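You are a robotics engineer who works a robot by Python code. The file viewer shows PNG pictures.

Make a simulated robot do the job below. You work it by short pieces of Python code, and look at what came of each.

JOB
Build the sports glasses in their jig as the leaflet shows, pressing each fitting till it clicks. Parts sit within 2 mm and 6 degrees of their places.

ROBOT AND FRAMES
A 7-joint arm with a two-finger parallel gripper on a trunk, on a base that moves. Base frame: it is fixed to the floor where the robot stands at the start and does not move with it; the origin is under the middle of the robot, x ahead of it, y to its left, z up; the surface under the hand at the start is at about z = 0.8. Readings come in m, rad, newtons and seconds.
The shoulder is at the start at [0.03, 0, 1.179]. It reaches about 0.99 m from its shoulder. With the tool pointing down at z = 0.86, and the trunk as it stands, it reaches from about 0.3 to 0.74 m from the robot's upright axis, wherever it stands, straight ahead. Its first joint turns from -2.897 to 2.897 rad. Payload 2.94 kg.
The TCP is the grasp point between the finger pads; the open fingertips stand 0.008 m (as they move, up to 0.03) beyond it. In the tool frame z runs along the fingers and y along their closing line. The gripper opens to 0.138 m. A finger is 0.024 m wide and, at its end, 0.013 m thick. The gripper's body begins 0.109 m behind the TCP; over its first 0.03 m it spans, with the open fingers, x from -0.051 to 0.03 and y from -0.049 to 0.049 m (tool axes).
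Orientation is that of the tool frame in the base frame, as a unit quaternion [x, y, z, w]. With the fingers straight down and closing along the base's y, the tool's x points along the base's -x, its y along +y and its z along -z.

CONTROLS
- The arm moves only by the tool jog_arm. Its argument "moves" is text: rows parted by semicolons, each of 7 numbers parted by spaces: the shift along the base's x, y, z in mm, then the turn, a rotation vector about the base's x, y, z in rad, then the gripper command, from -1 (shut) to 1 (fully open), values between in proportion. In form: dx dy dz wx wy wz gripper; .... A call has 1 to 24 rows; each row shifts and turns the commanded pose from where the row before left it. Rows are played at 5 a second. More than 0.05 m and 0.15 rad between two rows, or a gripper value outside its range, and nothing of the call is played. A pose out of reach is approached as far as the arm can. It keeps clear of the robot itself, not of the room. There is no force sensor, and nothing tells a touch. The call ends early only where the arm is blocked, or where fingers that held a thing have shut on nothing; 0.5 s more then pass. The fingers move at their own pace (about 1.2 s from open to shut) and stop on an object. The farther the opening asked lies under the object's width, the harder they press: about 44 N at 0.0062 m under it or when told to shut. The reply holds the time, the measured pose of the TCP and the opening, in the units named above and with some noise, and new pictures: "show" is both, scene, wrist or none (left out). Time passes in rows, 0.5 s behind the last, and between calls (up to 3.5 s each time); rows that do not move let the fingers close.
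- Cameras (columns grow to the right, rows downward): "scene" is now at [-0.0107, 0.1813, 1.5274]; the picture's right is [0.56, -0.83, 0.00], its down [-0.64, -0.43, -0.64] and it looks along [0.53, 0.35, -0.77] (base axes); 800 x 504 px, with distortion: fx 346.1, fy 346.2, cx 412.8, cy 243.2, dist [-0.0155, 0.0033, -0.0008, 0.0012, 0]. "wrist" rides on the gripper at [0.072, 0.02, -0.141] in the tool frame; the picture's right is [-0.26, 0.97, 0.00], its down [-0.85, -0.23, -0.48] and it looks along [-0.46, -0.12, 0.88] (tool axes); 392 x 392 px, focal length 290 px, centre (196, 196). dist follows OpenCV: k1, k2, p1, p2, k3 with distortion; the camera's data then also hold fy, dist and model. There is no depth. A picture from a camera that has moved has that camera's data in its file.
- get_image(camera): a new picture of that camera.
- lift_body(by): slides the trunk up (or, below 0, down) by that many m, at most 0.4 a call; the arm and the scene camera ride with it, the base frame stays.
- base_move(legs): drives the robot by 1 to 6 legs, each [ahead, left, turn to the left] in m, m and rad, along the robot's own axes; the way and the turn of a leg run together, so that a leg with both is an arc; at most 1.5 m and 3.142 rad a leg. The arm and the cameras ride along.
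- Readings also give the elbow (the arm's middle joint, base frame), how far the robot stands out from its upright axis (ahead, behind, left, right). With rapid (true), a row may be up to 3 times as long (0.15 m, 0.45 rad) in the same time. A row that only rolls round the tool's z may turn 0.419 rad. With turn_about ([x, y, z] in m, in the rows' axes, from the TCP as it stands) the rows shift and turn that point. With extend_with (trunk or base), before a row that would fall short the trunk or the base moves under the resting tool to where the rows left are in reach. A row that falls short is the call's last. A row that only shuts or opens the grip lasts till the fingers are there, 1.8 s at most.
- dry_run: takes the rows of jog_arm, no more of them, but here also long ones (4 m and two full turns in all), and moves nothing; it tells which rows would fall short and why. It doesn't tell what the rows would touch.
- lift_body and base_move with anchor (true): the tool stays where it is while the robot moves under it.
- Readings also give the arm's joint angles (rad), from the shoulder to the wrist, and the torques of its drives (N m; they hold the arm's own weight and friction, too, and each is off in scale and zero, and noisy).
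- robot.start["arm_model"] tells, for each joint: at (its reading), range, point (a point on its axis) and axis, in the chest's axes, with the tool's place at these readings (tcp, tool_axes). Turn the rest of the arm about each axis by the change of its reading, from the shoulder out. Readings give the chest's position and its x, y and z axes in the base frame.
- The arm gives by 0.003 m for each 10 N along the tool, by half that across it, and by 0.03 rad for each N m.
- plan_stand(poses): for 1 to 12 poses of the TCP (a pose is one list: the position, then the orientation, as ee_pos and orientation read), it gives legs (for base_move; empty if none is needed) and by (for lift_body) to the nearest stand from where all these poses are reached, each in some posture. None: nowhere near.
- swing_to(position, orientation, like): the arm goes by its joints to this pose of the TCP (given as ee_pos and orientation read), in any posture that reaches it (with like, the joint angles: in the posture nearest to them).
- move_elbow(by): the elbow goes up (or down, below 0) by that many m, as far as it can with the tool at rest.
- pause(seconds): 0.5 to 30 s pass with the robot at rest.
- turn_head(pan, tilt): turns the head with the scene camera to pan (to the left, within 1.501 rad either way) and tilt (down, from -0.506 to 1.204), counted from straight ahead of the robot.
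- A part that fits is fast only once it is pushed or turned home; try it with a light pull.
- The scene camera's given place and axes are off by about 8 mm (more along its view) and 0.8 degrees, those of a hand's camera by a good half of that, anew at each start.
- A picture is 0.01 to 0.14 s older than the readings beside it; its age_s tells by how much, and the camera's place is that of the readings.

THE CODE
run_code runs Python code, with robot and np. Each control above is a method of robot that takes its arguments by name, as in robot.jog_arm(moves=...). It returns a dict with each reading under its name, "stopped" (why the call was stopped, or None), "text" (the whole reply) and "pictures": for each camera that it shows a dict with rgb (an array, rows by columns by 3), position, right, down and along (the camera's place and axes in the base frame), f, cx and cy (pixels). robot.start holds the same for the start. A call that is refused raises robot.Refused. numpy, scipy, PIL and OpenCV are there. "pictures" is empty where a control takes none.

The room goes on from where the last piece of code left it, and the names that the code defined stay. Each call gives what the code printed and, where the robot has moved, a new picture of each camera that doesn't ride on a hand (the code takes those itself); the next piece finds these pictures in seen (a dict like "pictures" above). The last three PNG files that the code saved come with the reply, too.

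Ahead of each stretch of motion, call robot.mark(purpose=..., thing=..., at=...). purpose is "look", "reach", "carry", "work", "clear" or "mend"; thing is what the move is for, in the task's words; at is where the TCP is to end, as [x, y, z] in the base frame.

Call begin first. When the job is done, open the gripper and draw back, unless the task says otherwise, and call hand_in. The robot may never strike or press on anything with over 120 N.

Request:
begin()

```text
The code runs in /workdir/runs/start0.
clock: 0.0
ee_pos: [0.3843, 0.1238, 1.0807]
orientation: [0.0, 1.0, -0.001, 0.0]
opening: 0.1378
joint angles: [-0.344, 0.108, -0.01, 2.103, 0.002, 0.93, 0.333]
joint torques: [-0.6, -11.54, 0.28, -6.38, 0.01, 0.02, 0.07]
elbow: [0.0989, 0.0225, 1.531]
trunk travel left (down, up): [-0.399, 0.054]
robot x, y, heading: [0.0013, -0.0033, -0.001]
stands out: [0.434, 0.283, 0.291, 0.283]
chest position: [0.0001, 0.0006, 1.1787]
chest axes: [[1.0, 0.0, 0.0], [0.0, 1.0, 0.0], [0.0, 0.0, 1.0]]
head pan, tilt: [0.588, 0.881]
at 0 s; pictures: scene
```

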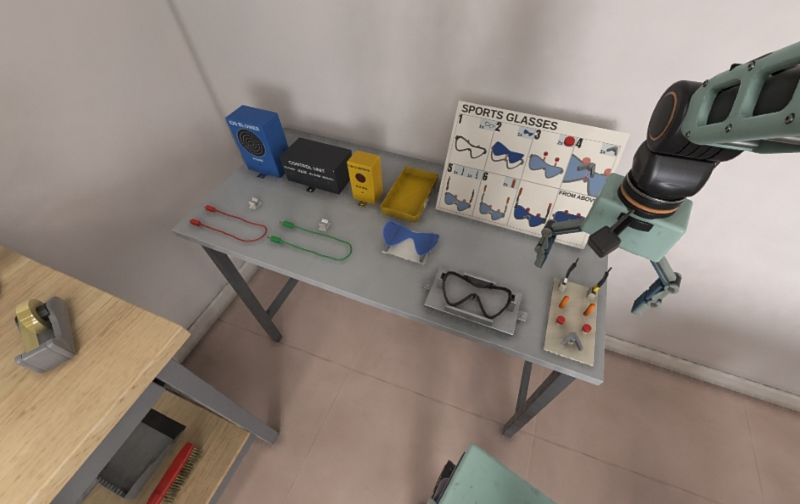

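```python
from PIL import Image
import cv2, json
print(robot.start.keys())
print(robot.start['text'])
print(robot.start['arm_model'])
s=robot.get_image(camera='scene'); w=robot.get_image(camera='wrist')
print({k:v for k,v in s['pictures']['scene'].items() if k!='rgb'})
print({k:v for k,v in w['pictures']['wrist'].items() if k!='rgb'})
S0=s['pictures']['scene']; W0=w['pictures']['wrist']
def crop(p,x0,y0,x1,y1,sc,name):
    rgb=p['rgb'] if isinstance(p,dict) else p
    im=Image.fromarray(np.asarray(rgb).astype(np.uint8)).crop((x0,y0,x1,y1)).resize((int((x1-x0)*sc),int((y1-y0)*sc)),Image.BICUBIC); im.save(name)
crop(S0,425,90,640,255,6,'a.png')
crop(S0,370,210,630,380,5,'b.png')
crop(W0,0,0,392,392,3,'c.png')
```

```text
dict_keys(['stopped', 'text', 'clock', 'ee_pos', 'orientation', 'opening', 'joint angles', 'joint torques', 'elbow', 'trunk travel left (down, up)', 'robot x, y, heading', 'stands out', 'chest position', 'chest axes', 'head pan, tilt', 'pictures', 'arm_model'])
clock: 0.0
ee_pos: [0.3843, 0.1238, 1.0807]
orientation: [0.0, 1.0, -0.001, 0.0]
opening: 0.1378
joint angles: [-0.344, 0.108, -0.01, 2.103, 0.002, 0.93, 0.333]
joint torques: [-0.6, -11.54, 0.28, -6.38, 0.01, 0.02, 0.07]
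elbow: [0.0989, 0.0225, 1.531]
trunk travel left (down, up): [-0.399, 0.054]
robot x, y, heading: [0.0013, -0.0033, -0.001]
stands out: [0.434, 0.283, 0.291, 0.283]
chest position: [0.0001, 0.0006, 1.1787]
chest axes: [[1.0, 0.0, 0.0], [0.0, 1.0, 0.0], [0.0, 0.0, 1.0]]
head pan, tilt: [0.588, 0.881]
{'at': [-0.34418, 0.10891, -0.01047, 2.10225, 0.00157, 0.93044, 0.33283], 'range': [[-2.86234, 2.86234], [-1.46608, 2.05949], [-2.56563, 2.56563], [0.03491, 2.56563], [-2.86234, 2.86234], [-2.00713, 2.00713], [-3.00197, 3.00197]], 'point': [[0.03, 0.0, -0.14], [0.03, 0.0, 0.0], [0.0411, 0.004, 0.1074], [0.099, 0.0243, 0.3541], [0.2031, 0.0604, 0.3147], [0.3835, 0.1228, 0.1724], [0.3835, 0.1228, 0.1024]], 'axis': [[0.0, 0.0, -1.0], [-0.3375, 0.9413, 0.0], [0.1023, 0.0367, 0.9941], [-0.3277, 0.9448, -0.0011], [0.7578, 0.2621, -0.5975], [-0.3268, 0.9451, 0.0001], [0.0, 0.0001, -1.0]], 'slides': [False, False, False, False, False, False, False], 'tcp': [0.3835, 0.1228, -0.0996], 'tool_axes': [[-1.0, -0.0001, 0.0], [-0.0001, 1.0, 0.0001], [0.0, 0.0001, -1.0]]}
{'position': array([-0.0107,  0.1813,  1.5274]), 'right': array([ 0.5551, -0.8318,  0.    ]), 'down': array([-0.6414, -0.4281, -0.6367]), 'along': array([ 0.5296,  0.3535, -0.7711]), 'f': 346.1, 'cx': 412.8, 'cy': 243.2, 'fy': 346.2, 'dist': array([-0.0155,  0.0033, -0.0008,  0.0012,  0.    ]), 'model': 'radial', 'age_s': 0.043}
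{'position': array([0.3115, 0.143 , 1.22  ]), 'right': array([ 0.2608,  0.9654, -0.    ]), 'down': array([ 0.849 , -0.2293,  0.476 ]), 'along': array([ 0.4595, -0.1241, -0.8794]), 'f': 290.5, 'cx': 196.0, 'cy': 196.0, 'age_s': 0.03}
at 0 s; pictures: a.png, b.png, c.png
```

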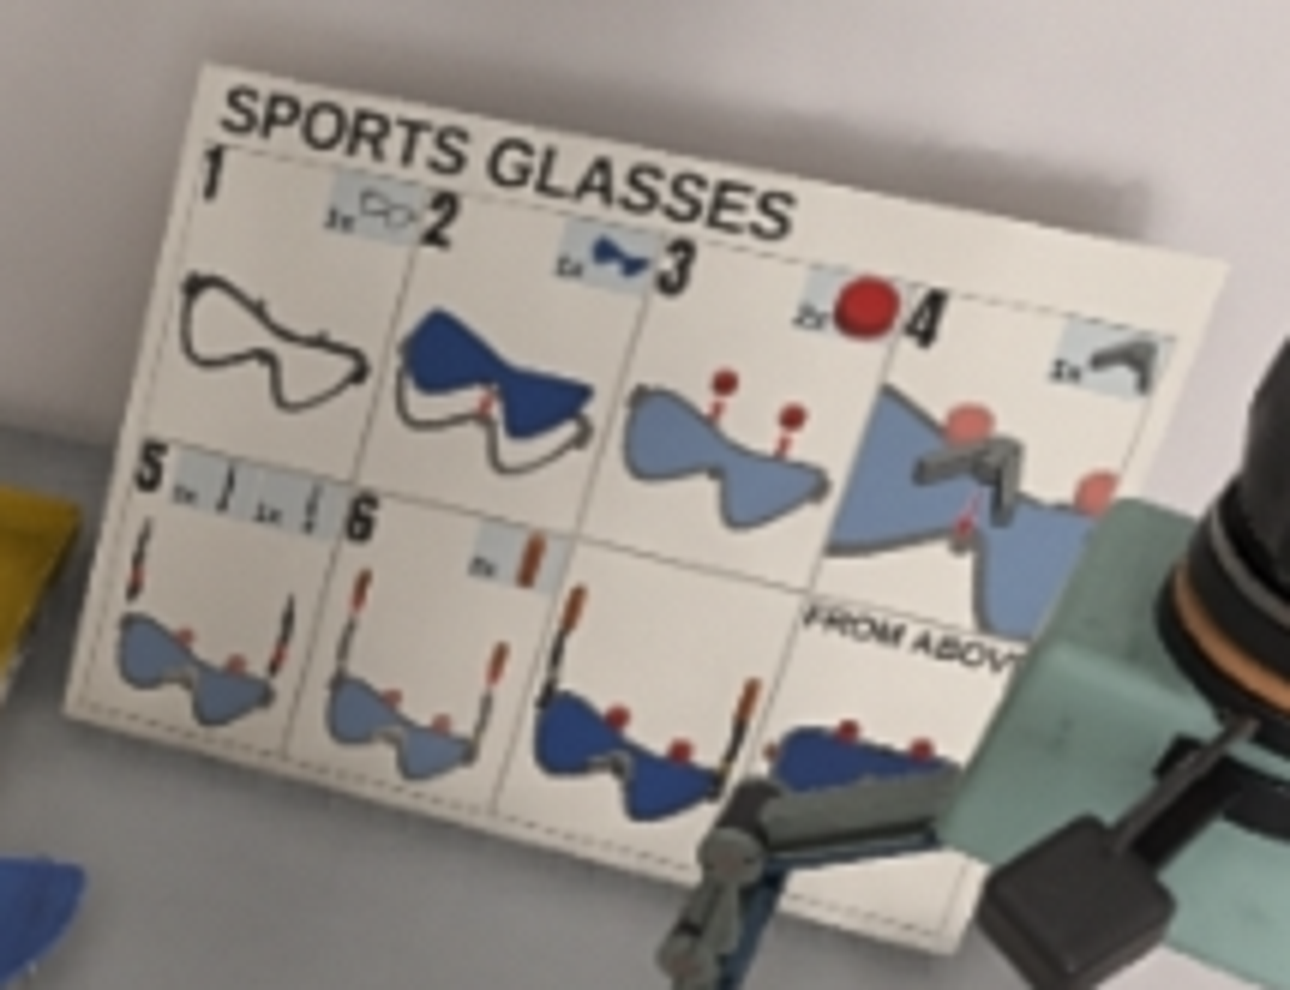

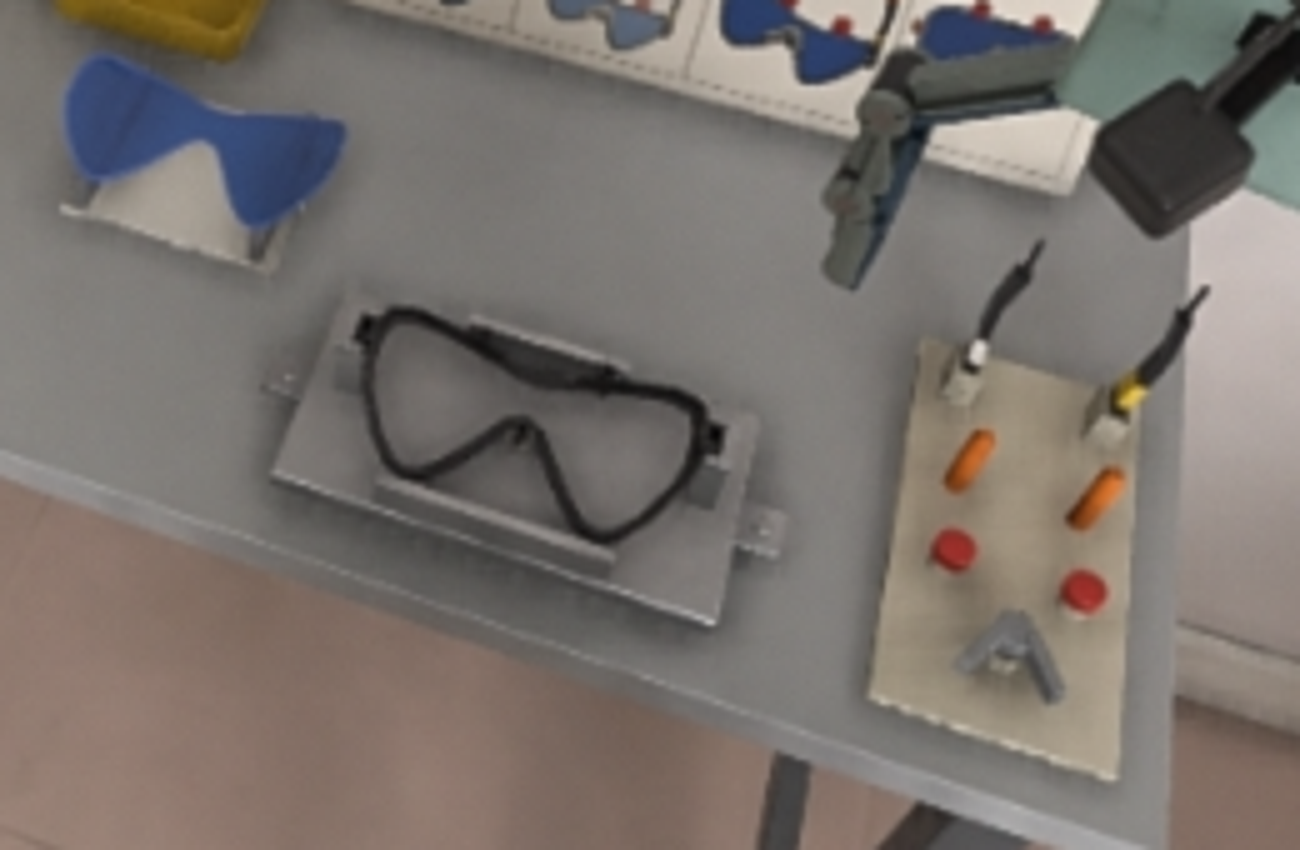

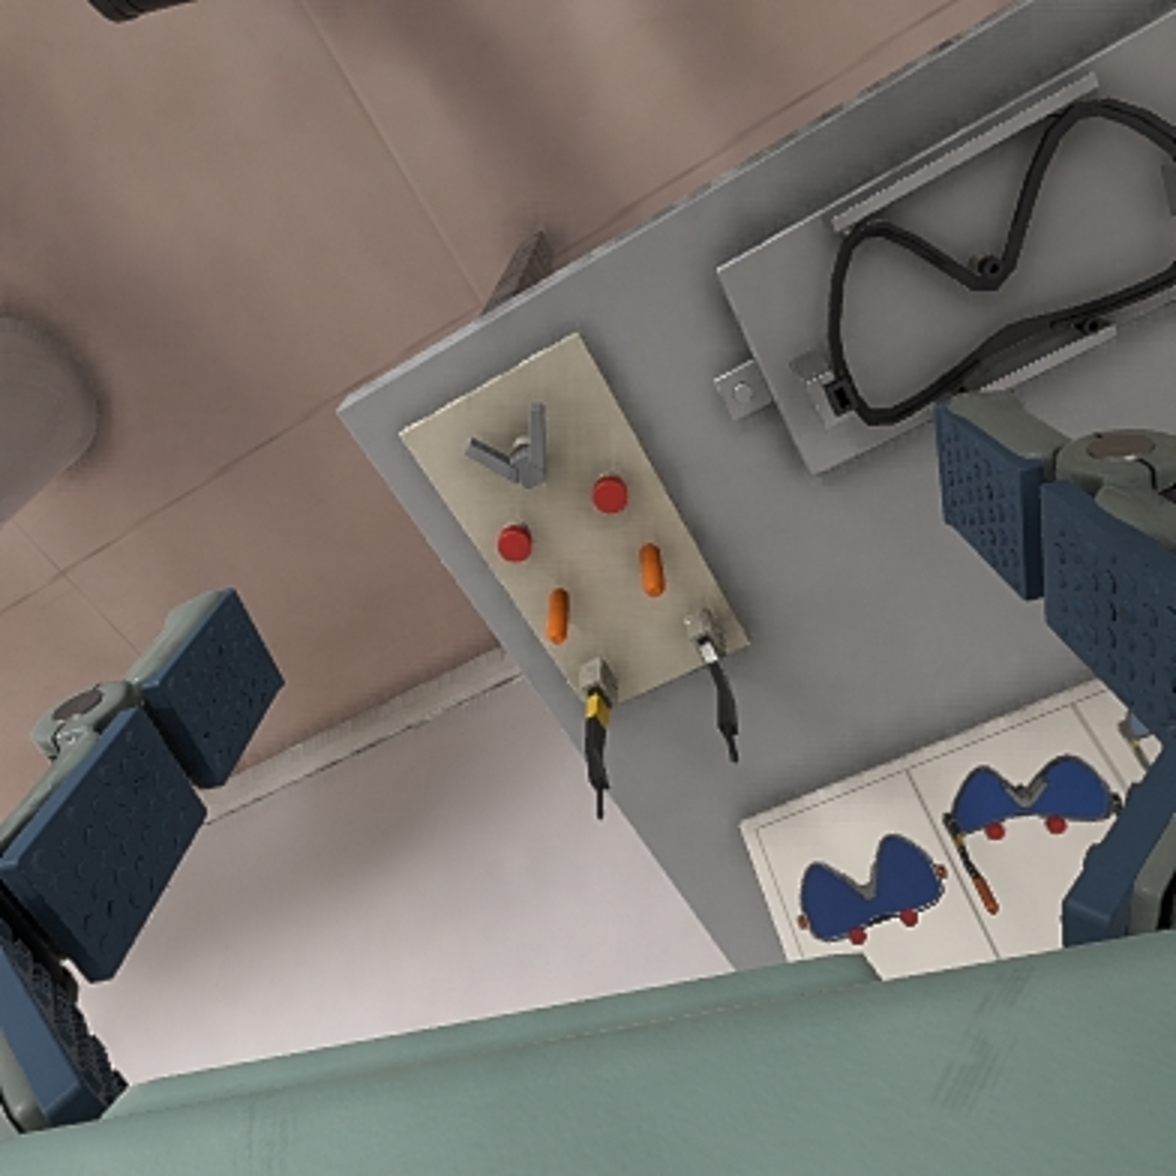

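```python
from scipy.spatial.transform import Rotation as R
import pickle, os
def avg(cam,n=10):
    ps=[];rs=[]
    for i in range(n):
        r=robot.get_image(camera=cam); ps.append(r['pictures'][cam]); rs.append(r)
    p=dict(ps[-1]); p['rgb']=np.mean([q['rgb'].astype(float) for q in ps],0)
    for k in ['position','right','down','along']: p[k]=np.mean([q[k] for q in ps],0)
    p['keys']=list(rs[-1].keys())
    if 'ee_pos' in rs[-1]:
        p['ee']=np.mean([r['ee_pos'] for r in rs],0)
        p['q']=R.from_quat([r['orientation'] for r in rs]).mean().as_quat()
    p['clock']=rs[-1].get('clock')
    return p
def KD(p):
    K=np.array([[p['f'],0,p['cx']],[0,p.get('fy',p['f']),p['cy']],[0,0,1.]])
    D=np.array(p.get('dist',np.zeros(5)),float)
    return K,D
def RC(p):
    M=np.array([p['right'],p['down'],p['along']],float).T
    u,s,vt=np.linalg.svd(M); return u@vt
def proj(p,X):
    X=np.atleast_2d(np.array(X,float)); K,D=KD(p)
    Xc=(X-p['position'])@RC(p)
    return cv2.projectPoints(Xc.reshape(-1,1,3),np.zeros(3),np.zeros(3),K,D)[0].reshape(-1,2)
def ray(p,uv):
    K,D=KD(p); n=cv2.undistortPoints(np.array(uv,float).reshape(-1,1,2),K,D).reshape(-1,2)
    d=np.c_[n,np.ones(len(n))]@RC(p).T
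    return d/np.linalg.norm(d,axis=1,keepdims=True)
def onz(p,uv,z):
    d=ray(p,uv); t=(z-p['position'][2])/d[:,2]; return np.squeeze(p['position']+d*t[:,None])
def tri(obs):
    A=np.zeros((3,3));b=np.zeros(3)
    for p,uv in obs:
        d=ray(p,uv)[0]; M=np.eye(3)-np.outer(d,d); A+=M; b+=M@p['position']
    X=np.linalg.solve(A,b)
    return X,[np.round(proj(p,X)[0]-uv,1) for p,uv in obs]
np.set_printoptions(precision=4,suppress=True)
S0=avg('scene',20); W0=avg('wrist',20)
print(S0['keys'],S0['clock'],W0['clock'])
crop(S0,425,90,640,255,6,'a.png')
crop(S0,370,210,630,380,5,'b.png')
crop(W0,120,90,392,330,5,'c.png')
def sb(x,y): return (370+x/5-.5,210+y/5-.5)
def wc(x,y): return (x/3-.5,y/3-.5)
for n,a,b in [('tray c1',(868,697),(578,333)),('tray c2',(1117,778),(400,432)),('tray c3',(922,340),(750,643)),('redL',(955,547),(610,496)),('redR',(1084,590),(514,545)),('jig c',(716,624),(718,268)),('templeW',(1041,241),(735,760)),('templeY',(1207,288),(600,817)),('tipL',(985,437),(654,588)),('tipR',(1115,474),(556,636)),('sock',(713,437),(840,397)),('nose',(520,433),(990,265)),('screw',(762,528),(742,391))]:
    print(n,*tri([(S0,sb(*a)),(W0,wc(*b))]))
```

```text
['stopped', 'text', 'taken', 'pictures'] None None
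tray c1 [0.3956 0.1137 0.8039] [array([-0.4, -0.3]), array([-0.7,  0.1])]
tray c2 [0.4204 0.0138 0.8009] [array([-1.1, -0.2]), array([-1.2,  0.7])]
tray c3 [0.5598 0.1592 0.8413] [array([-0.4, -0.6]), array([-1.1, -0.3])]
redL [0.4677 0.1094 0.8316] [array([-0.7, -0.4]), array([-1.1,  0.2])]
redR [0.4864 0.054  0.8196] [array([-1. , -0.3]), array([-1.2,  0.6])]
jig c [0.3814 0.1816 0.8207] [array([-0.1, -0.1]), array([-0.2, -0. ])]
templeW [0.5071 0.1402 0.9895] [array([-0.2, -0.3]), array([-0.5, -0.3])]
templeY [0.6108 0.065  0.8933] [array([-1.9,  0.4]), array([-1.6,  2. ])]
tipL [0.5013 0.1203 0.8694] [array([-0.8, -0.5]), array([-1.4,  0.1])]
tipR [0.5219 0.0665 0.8582] [array([-1.5, -0.3]), array([-1.8,  0.9])]
sock [0.4366 0.2171 0.8662] [array([0.2, 0.3]), array([0.7, 0.2])]
nose [0.4085 0.2924 0.8361] [array([0.4, 1. ]), array([1.9, 0.6])]
screw [0.439  0.1827 0.816 ] [array([0., 0.]), array([0., 0.])]
at 0 s; pictures: a.png, b.png, c.png
```

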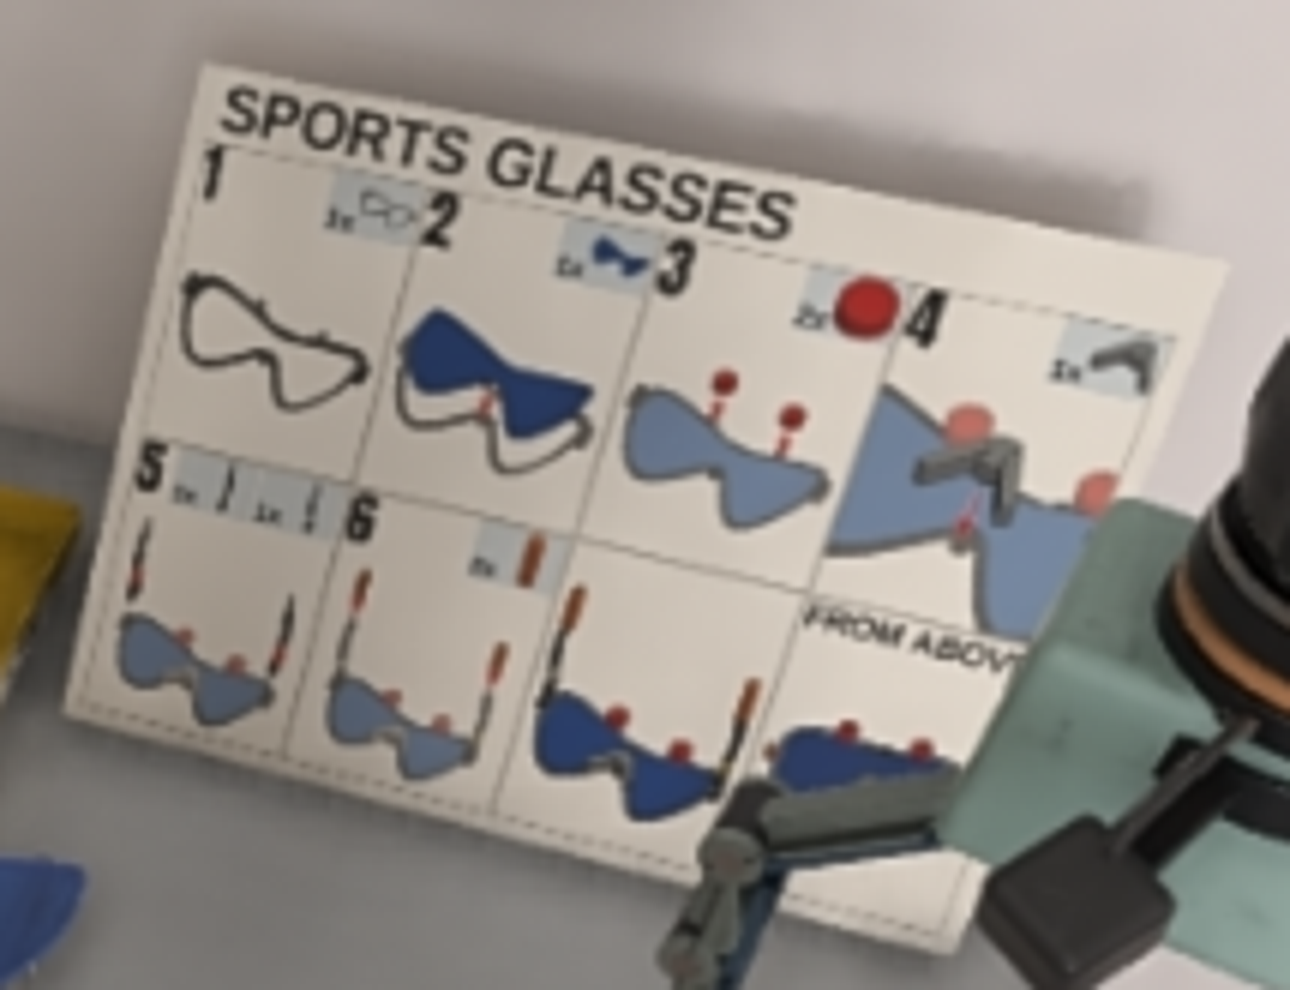

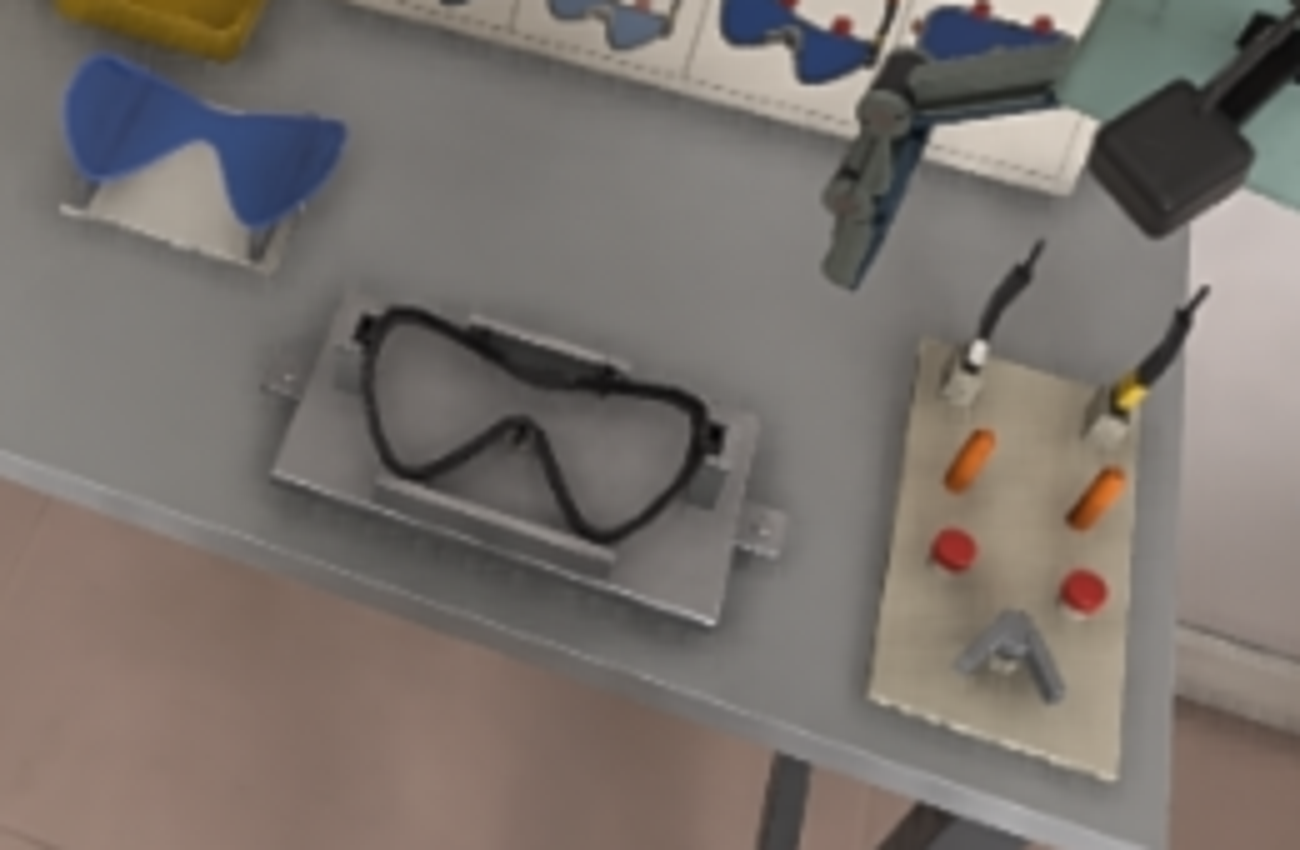

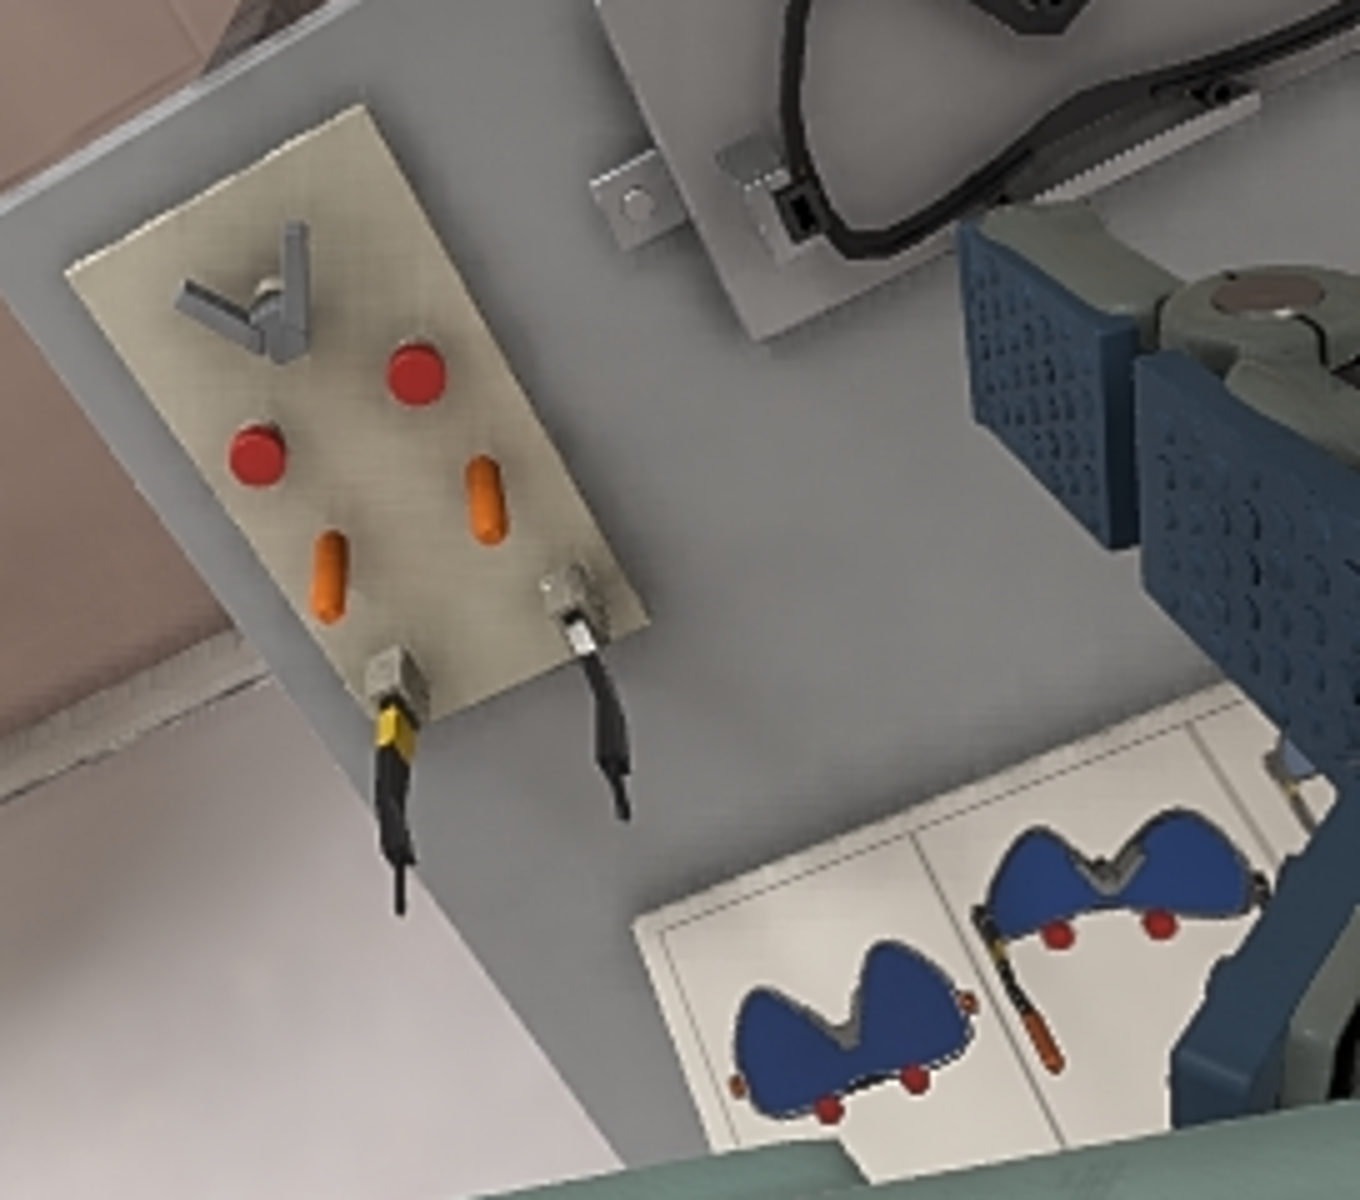

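```python
from PIL import ImageDraw
def ortho(p,xr,yr,z,res,name=None,grid=0.02):
    xs=np.arange(xr[1],xr[0],-res); ys=np.arange(yr[1],yr[0],-res)
    XX,YY=np.meshgrid(xs,ys,indexing='ij')
    P=np.c_[XX.ravel(),YY.ravel(),np.full(XX.size,z)]
    Xc=(P-p['position'])@RC(p); K,D=KD(p)
    x=Xc[:,0]/Xc[:,2];y=Xc[:,1]/Xc[:,2];r2=x*x+y*y;f=1+D[0]*r2+D[1]*r2*r2
    u=(x*f+2*D[2]*x*y+D[3]*(r2+2*x*x))*K[0,0]+K[0,2]; v=(y*f+D[2]*(r2+2*y*y)+2*D[3]*x*y)*K[1,1]+K[1,2]
    im=cv2.remap(p['rgb'].astype(np.float32),u.reshape(XX.shape).astype(np.float32),v.reshape(XX.shape).astype(np.float32),cv2.INTER_CUBIC)
    I=Image.fromarray(im.clip(0,255).astype(np.uint8)); d=ImageDraw.Draw(I)
    if grid:
        for gx in np.arange(np.ceil(xr[0]/grid)*grid,xr[1],grid):
            r=(xr[1]-gx)/res; d.text((0,r),'%.3f'%gx,fill=(255,255,0))
            for gy in np.arange(np.ceil(yr[0]/grid)*grid,yr[1],grid):
                c=(yr[1]-gy)/res; d.ellipse((c-1,r-1,c+1,r+1),fill=(0,255,0))
        for gy in np.arange(np.ceil(yr[0]/grid)*grid,yr[1],grid):
            d.text(((yr[1]-gy)/res,0),'%.2f'%gy,fill=(255,255,0))
    if name: I.save(name)
    return I
ortho(S0,(0.25,0.75),(-0.05,0.65),0.80,0.0005,'a.png')
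ortho(W0,(0.25,0.75),(-0.05,0.65),0.80,0.0005,'b.png')
crop(S0,372,212,452,272,14,'c.png')
print(robot.get_image(camera='wrist')['text'])
```

```text
taken
at 0 s; pictures: a.png, b.png, c.png
```

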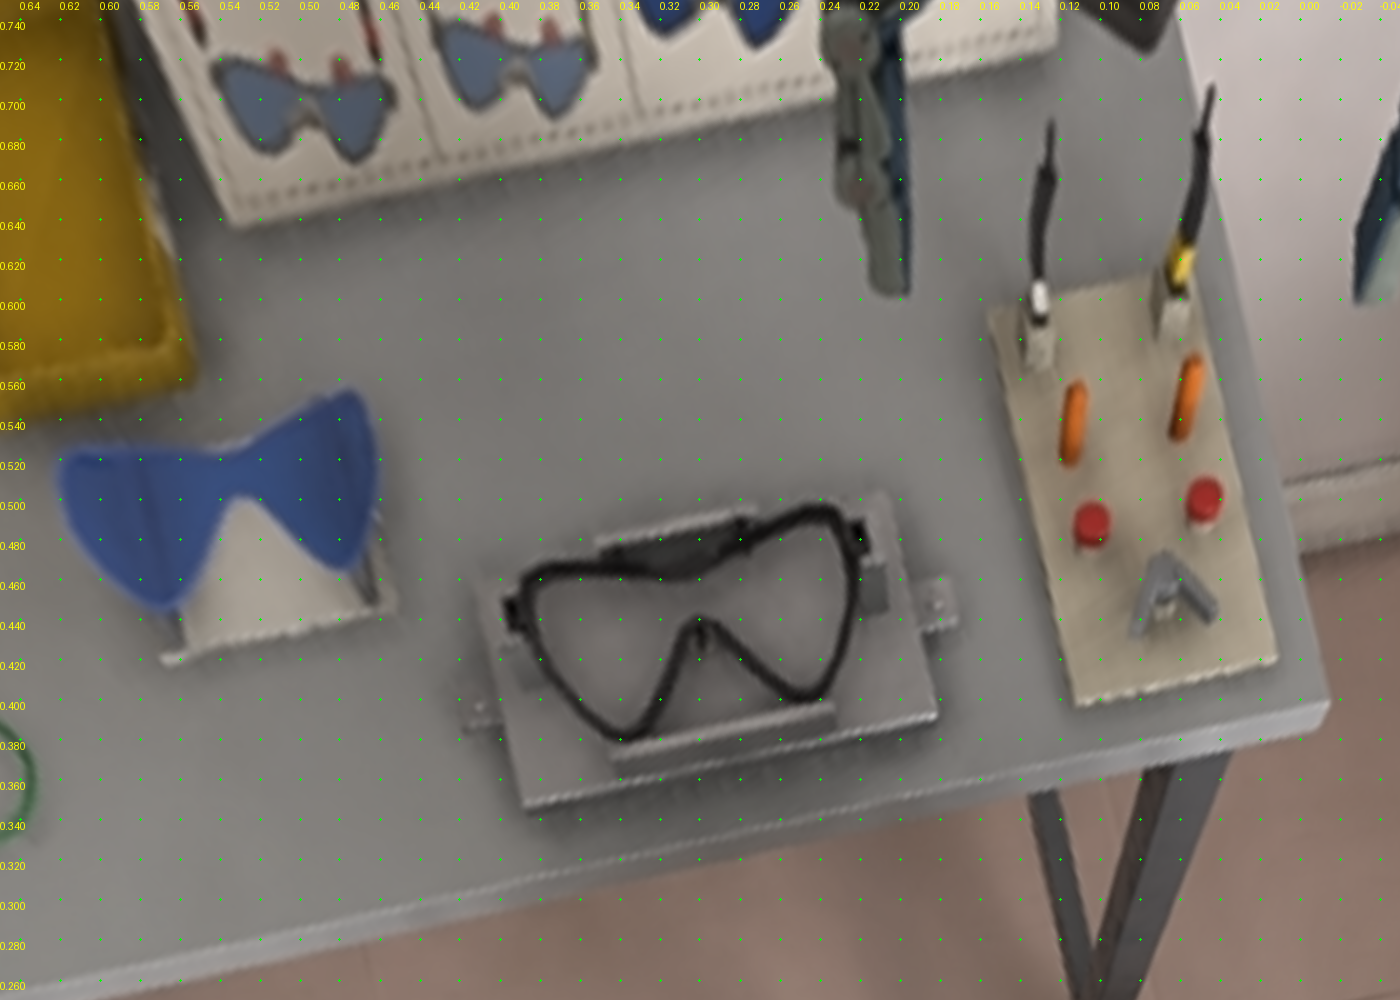

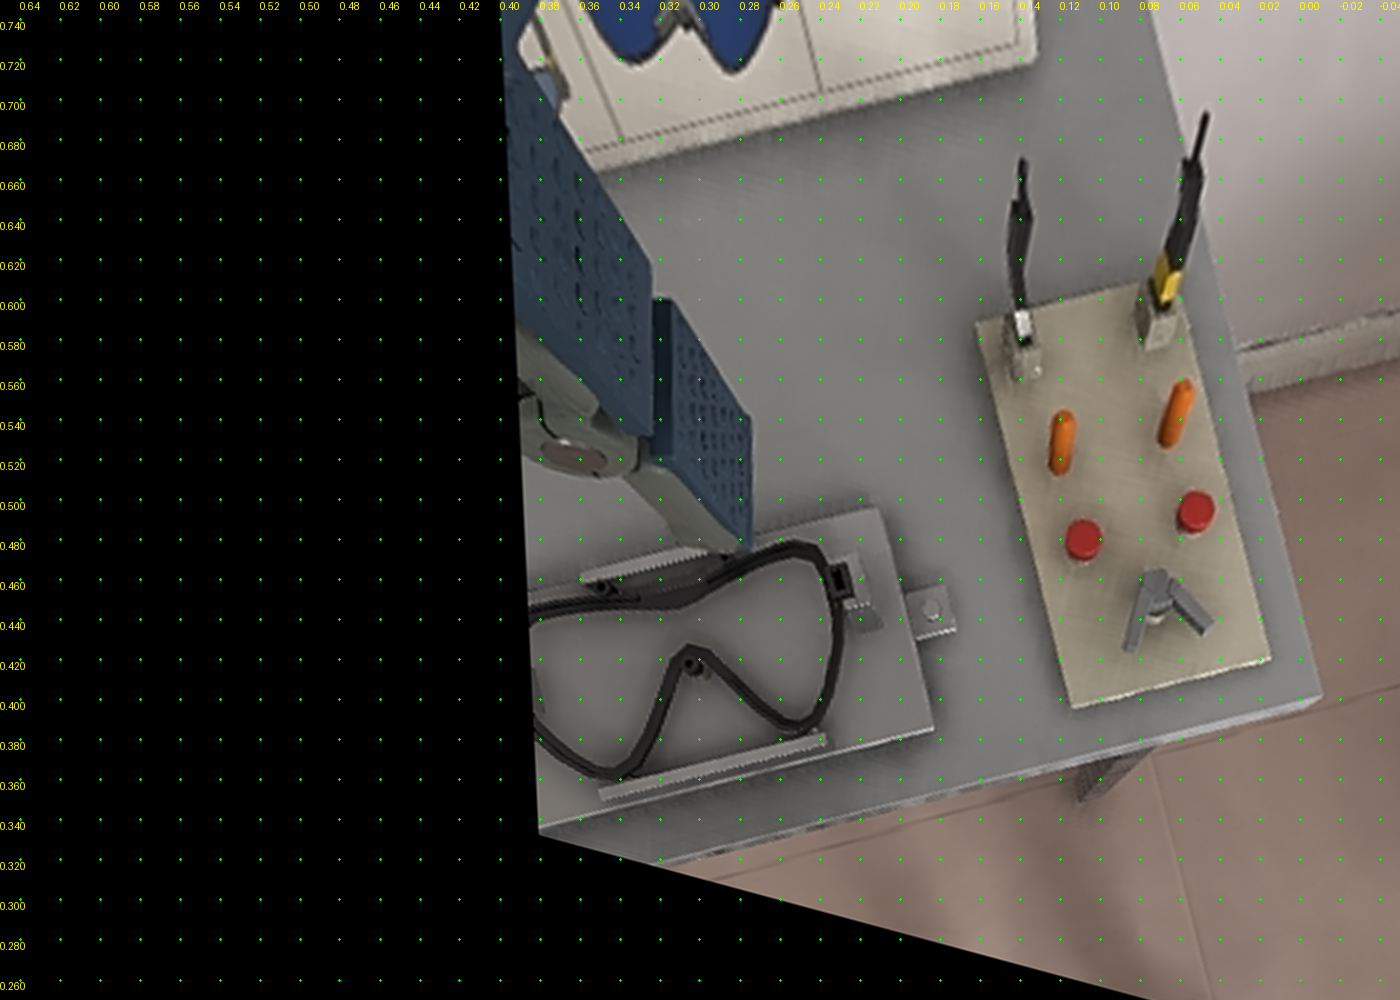

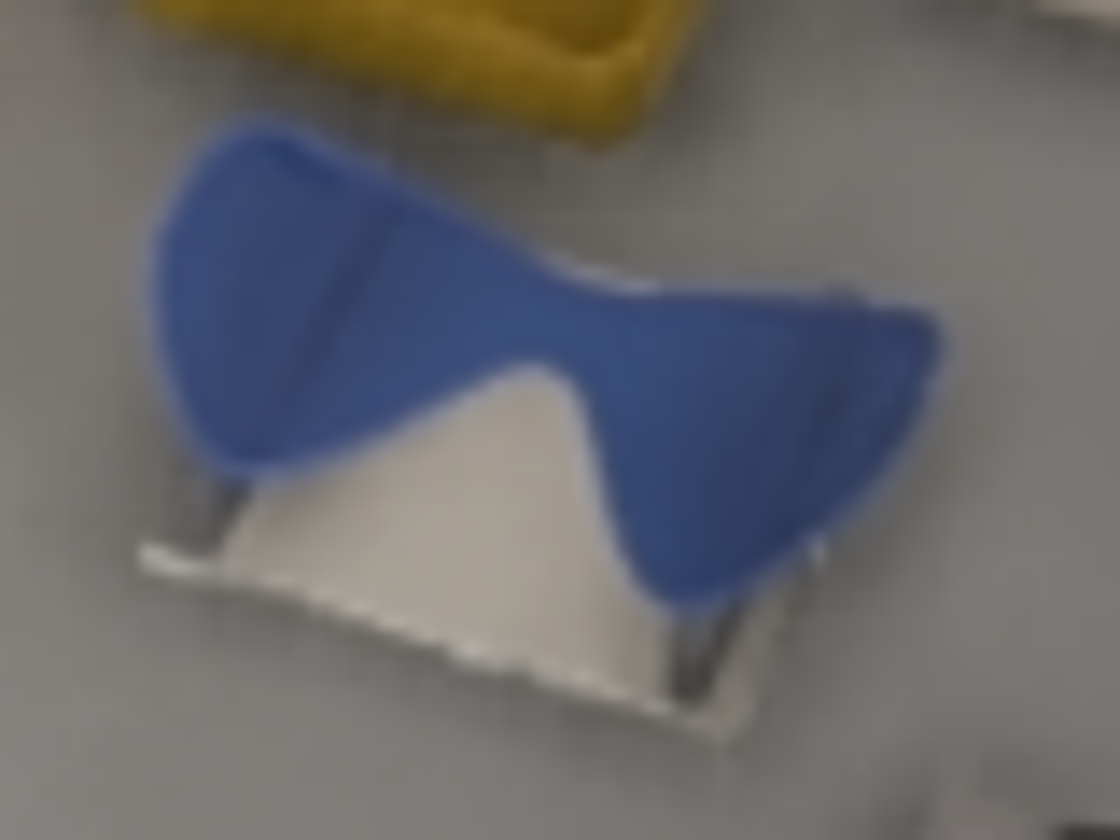

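```python
ps=[robot.get_image(camera='wrist')['pictures']['wrist'] for i in range(8)]
for p in ps: print(p['position'],p['right'],p['along'],p['age_s'])
print(np.std([p['rgb'].astype(float) for p in ps],0).mean())
print(robot.dry_run(moves='100 390 -220 0 0 1.78 0')['text'])
import inspect
print([m for m in dir(robot) if not m.startswith('_')])
```

```text
[0.3115 0.143  1.22  ] [ 0.2608  0.9654 -0.    ] [ 0.4595 -0.1241 -0.8794] 0.03
[0.3115 0.143  1.22  ] [ 0.2608  0.9654 -0.    ] [ 0.4595 -0.1241 -0.8794] 0.03
[0.3115 0.143  1.22  ] [ 0.2608  0.9654 -0.    ] [ 0.4595 -0.1241 -0.8794] 0.03
[0.3115 0.143  1.22  ] [ 0.2608  0.9654 -0.    ] [ 0.4595 -0.1241 -0.8794] 0.03
[0.3115 0.143  1.22  ] [ 0.2608  0.9654 -0.    ] [ 0.4595 -0.1241 -0.8794] 0.03
[0.3115 0.143  1.22  ] [ 0.2608  0.9654 -0.    ] [ 0.4595 -0.1241 -0.8794] 0.03
[0.3115 0.143  1.22  ] [ 0.2608  0.9654 -0.    ] [ 0.4595 -0.1241 -0.8794] 0.03
[0.3115 0.143  1.22  ] [ 0.2608  0.9654 -0.    ] [ 0.4595 -0.1241 -0.8794] 0.03
5.118841839253906
every row is in reach
['Refused', 'start']
at 0 s; pictures: scene
```

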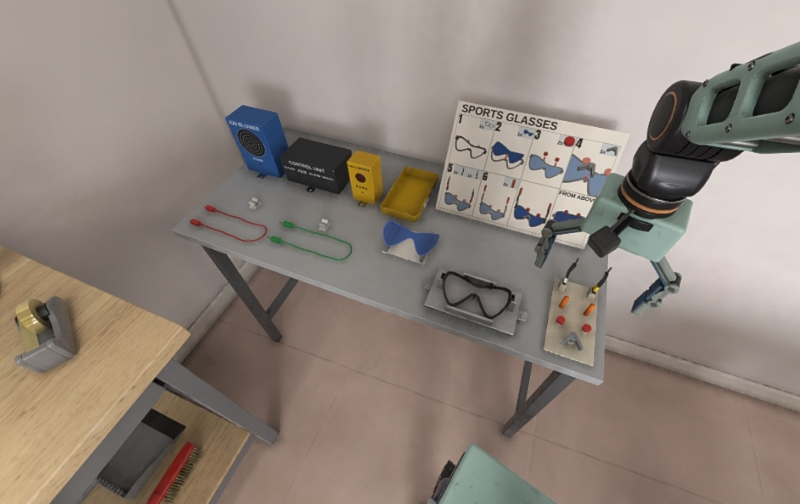

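```python
R0=np.array([[-1,0,0],[0,1,0],[0,0,-1.]])
Rtc=R0.T@RC(W0); ttc=np.array([0.0722,0.0197,-0.1408])
def toolpose(p):
    Rt=RC(p)@Rtc.T; return p['position']-Rt@ttc,Rt
def yawof(Rt): return np.degrees(R.from_matrix(Rt@R0.T).as_euler('zyx'))
def Rz(deg): return R.from_euler('z',deg,degrees=True).as_matrix()
cmd={'p':toolpose(W0)[0].copy(),'R':R0.copy(),'g':1.0}
def gv(op): return float(np.clip(op/0.138*2-1,-1,1))
from scipy.interpolate import PchipInterpolator
LOG=[]
def play(rows,**k):
    txt='; '.join(' '.join('%.5f'%x for x in r) for r in rows)
    r=robot.jog_arm(moves=txt,**k)
    for w in rows:
        cmd['p']=cmd['p']+np.array(w[:3])/1000; cmd['R']=R.from_rotvec(w[3:6]).as_matrix()@cmd['R']; cmd['g']=w[6]
    LOG.append(r)
    if r['stopped']: print('STOPPED',r['text'])
    return r
def plan(pts,yaw=None,op=None,step=0.035,rstep=0.12,n=None,Rt=None,gspan=(0,0.8),rspan=(0,1)):
    pts=np.vstack([cmd['p'],np.atleast_2d(np.array(pts,float))])
    L=np.r_[0,np.cumsum(np.maximum(np.linalg.norm(np.diff(pts,axis=0),axis=1),1e-7))]
    f=PchipInterpolator(L/L[-1],pts)
    if Rt is None: Rt=cmd['R'] if yaw is None else Rz(yaw)@R0
    rv=R.from_matrix(Rt@cmd['R'].T).as_rotvec()
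    g1=cmd['g'] if op is None else gv(op)
    for N in ([n] if n else range(1,25)):
        t=np.linspace(0,1,N+1); s=0.45*t+0.55*(0.5-0.5*np.cos(np.pi*t))
        P=f(s); dP=np.diff(P,axis=0)
        sr=np.clip((s-rspan[0])/(rspan[1]-rspan[0]),0,1); dR=np.diff(sr)[:,None]*rv
        if np.linalg.norm(dP,axis=1).max()<=step and np.linalg.norm(dR,axis=1).max()<=rstep: break
    sg=np.clip((t[1:]-gspan[0])/max(gspan[1]-gspan[0],1e-6),0,1)
    return [list(dP[i]*1000)+list(dR[i])+[cmd['g']+(g1-cmd['g'])*sg[i]] for i in range(len(dP))]
def go(pts,yaw=None,op=None,**k): return play(plan(pts,yaw,op,**k))
V={'W0':W0}; SV={'W0':S0}
def snap(name,n=12,scene=False):
    p=avg('wrist',n); r=LOG[-1]; p['opening']=r['opening']; p['tq']=np.array(r['joint torques']); p['qj']=np.array(r['joint angles']); p['cmd']=cmd['p'].copy(); p['g']=cmd['g']; V[name]=p
    t,Rt=toolpose(p)
    print(name,'t=%.1f'%r['clock'],'tool',t,'err mm',((t-cmd['p'])*1000).round(2),'ypr',yawof(Rt).round(2),'op',r['opening'],'\n   ee',r['ee_pos'],'tq',r['joint torques'],'q',r['joint angles'])
    if scene: SV[name]=avg('scene',8)
    return p
def full(p,name,sc=3): crop(p,0,0,392,392,sc,name)
robot.mark(purpose='reach',thing='lens',at=[0.48,0.51,0.85])
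go([0.41,0.20,1.00],yaw=30)
full(snap('A',scene=True),'a.png')
```

```text
A t=1.7 tool [0.409  0.1983 0.9999] err mm [-1.03 -1.72 -0.09] ypr [29.97 -0.2  -0.13] op 0.1378 
   ee [0.4097, 0.1994, 0.9996] tq [-0.49, -15.3, 0.76, -5.97, 0.11, -0.08, 0.11] q [-0.396, 0.374, 0.105, 2.012, -0.061, 0.757, 0.014]
at 2 s; pictures: scene, a.png
```

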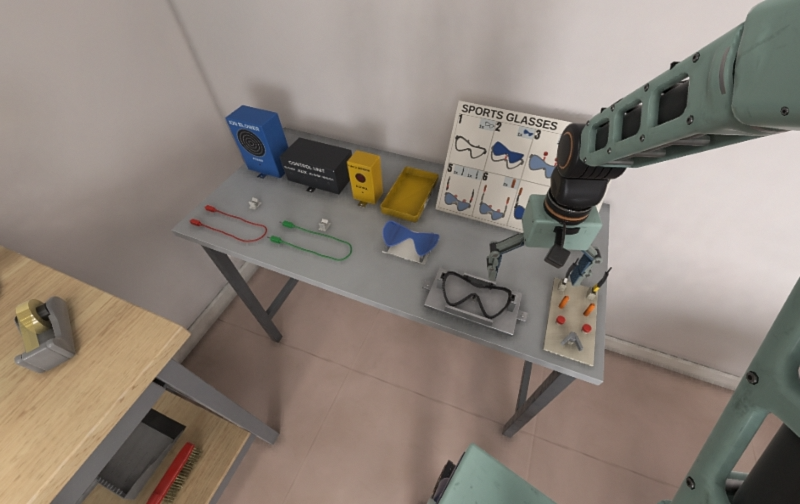

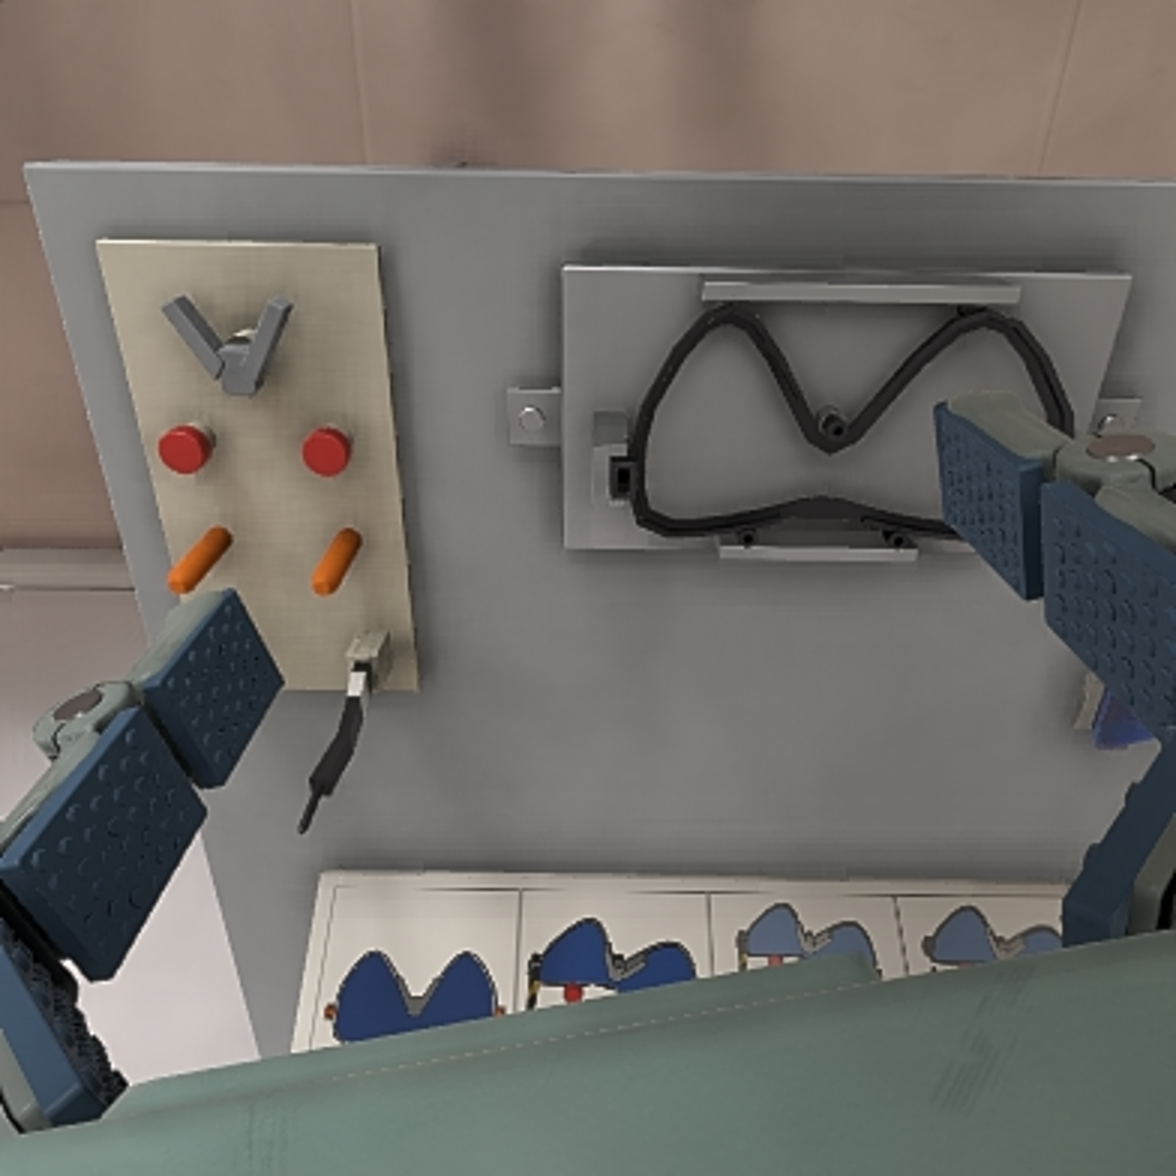

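```python
for n,a,b in [('tray c1',(377,244),(578,333)),('tray c2',(97,240),(400,432)),('tray c3',(417,690),(750,643)),('redL',(325,453),(610,496)),('redR',(182,451),(514,545)),('jig c',(564,266),(718,268)),('templeW',(302,830),(735,760)),('tipL',(322,585),(654,588)),('tipR',(178,584),(556,636)),('sock',(622,477),(840,397)),('nose',(837,428),(990,265)),('screw',(531,418),(742,391)),('table',(25,165),(338,408)),('pinL',(897,540),(1092,327))]:
    print(n,*tri([(V['A'],wc(*a)),(W0,wc(*b))]))
```

```text
tray c1 [0.3959 0.1146 0.803 ] [array([ 0. , -0.1]), array([0. , 0.1])]
tray c2 [0.4197 0.0168 0.804 ] [array([ 0.1, -0.7]), array([0.1, 0.5])]
tray c3 [0.5772 0.1618 0.8164] [array([-0., -0.]), array([0., 0.])]
redL [0.4707 0.1105 0.8256] [array([ 0. , -0.3]), array([0.1, 0.2])]
redR [0.485  0.0569 0.8229] [array([-0. , -0.4]), array([0.1, 0.3])]
jig c [0.3832 0.1822 0.8153] [array([ 0.4, -0.7]), array([-0.1,  0.7])]
templeW [0.5634 0.14   0.924 ] [array([0., 0.]), array([-0., -0.])]
tipL [0.5107 0.1215 0.8537] [array([-0.1, -0.5]), array([0.2, 0.3])]
tipR [0.5262 0.0681 0.8506] [array([-0.1, -0.5]), array([0.2, 0.3])]
sock [0.4374 0.217  0.8633] [array([ 0. , -0.2]), array([0.1, 0.1])]
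nose [0.4226 0.3121 0.7777] [array([ 0.5, -0.6]), array([-0.2,  0.7])]
screw [0.4409 0.1831 0.8127] [array([ 0.1, -0.7]), array([0.2, 0.6])]
table [ 0.4015 -0.0096  0.7997] [array([ 0.2, -0.9]), array([0.1, 0.6])]
pinL [0.4326 0.3137 0.8706] [array([0.6, 0. ]), array([-0.6,  0.2])]
at 2 s; pictures: none, as the robot has not moved
```

```python
go([0.42,0.255,0.93],yaw=65)
full(snap('B',scene=True),'a.png')
```

```text
B t=3.5 tool [0.4191 0.2544 0.9309] err mm [-0.87 -0.58  0.87] ypr [65.21  0.09 -0.35] op 0.1378 
   ee [0.4199, 0.2548, 0.9312] tq [-0.7, -18.21, 1.68, -4.93, -0.05, -0.08, 0.11] q [-0.4, 0.599, 0.227, 1.904, -0.211, 0.667, -0.384]
at 4 s; pictures: scene, a.png
```

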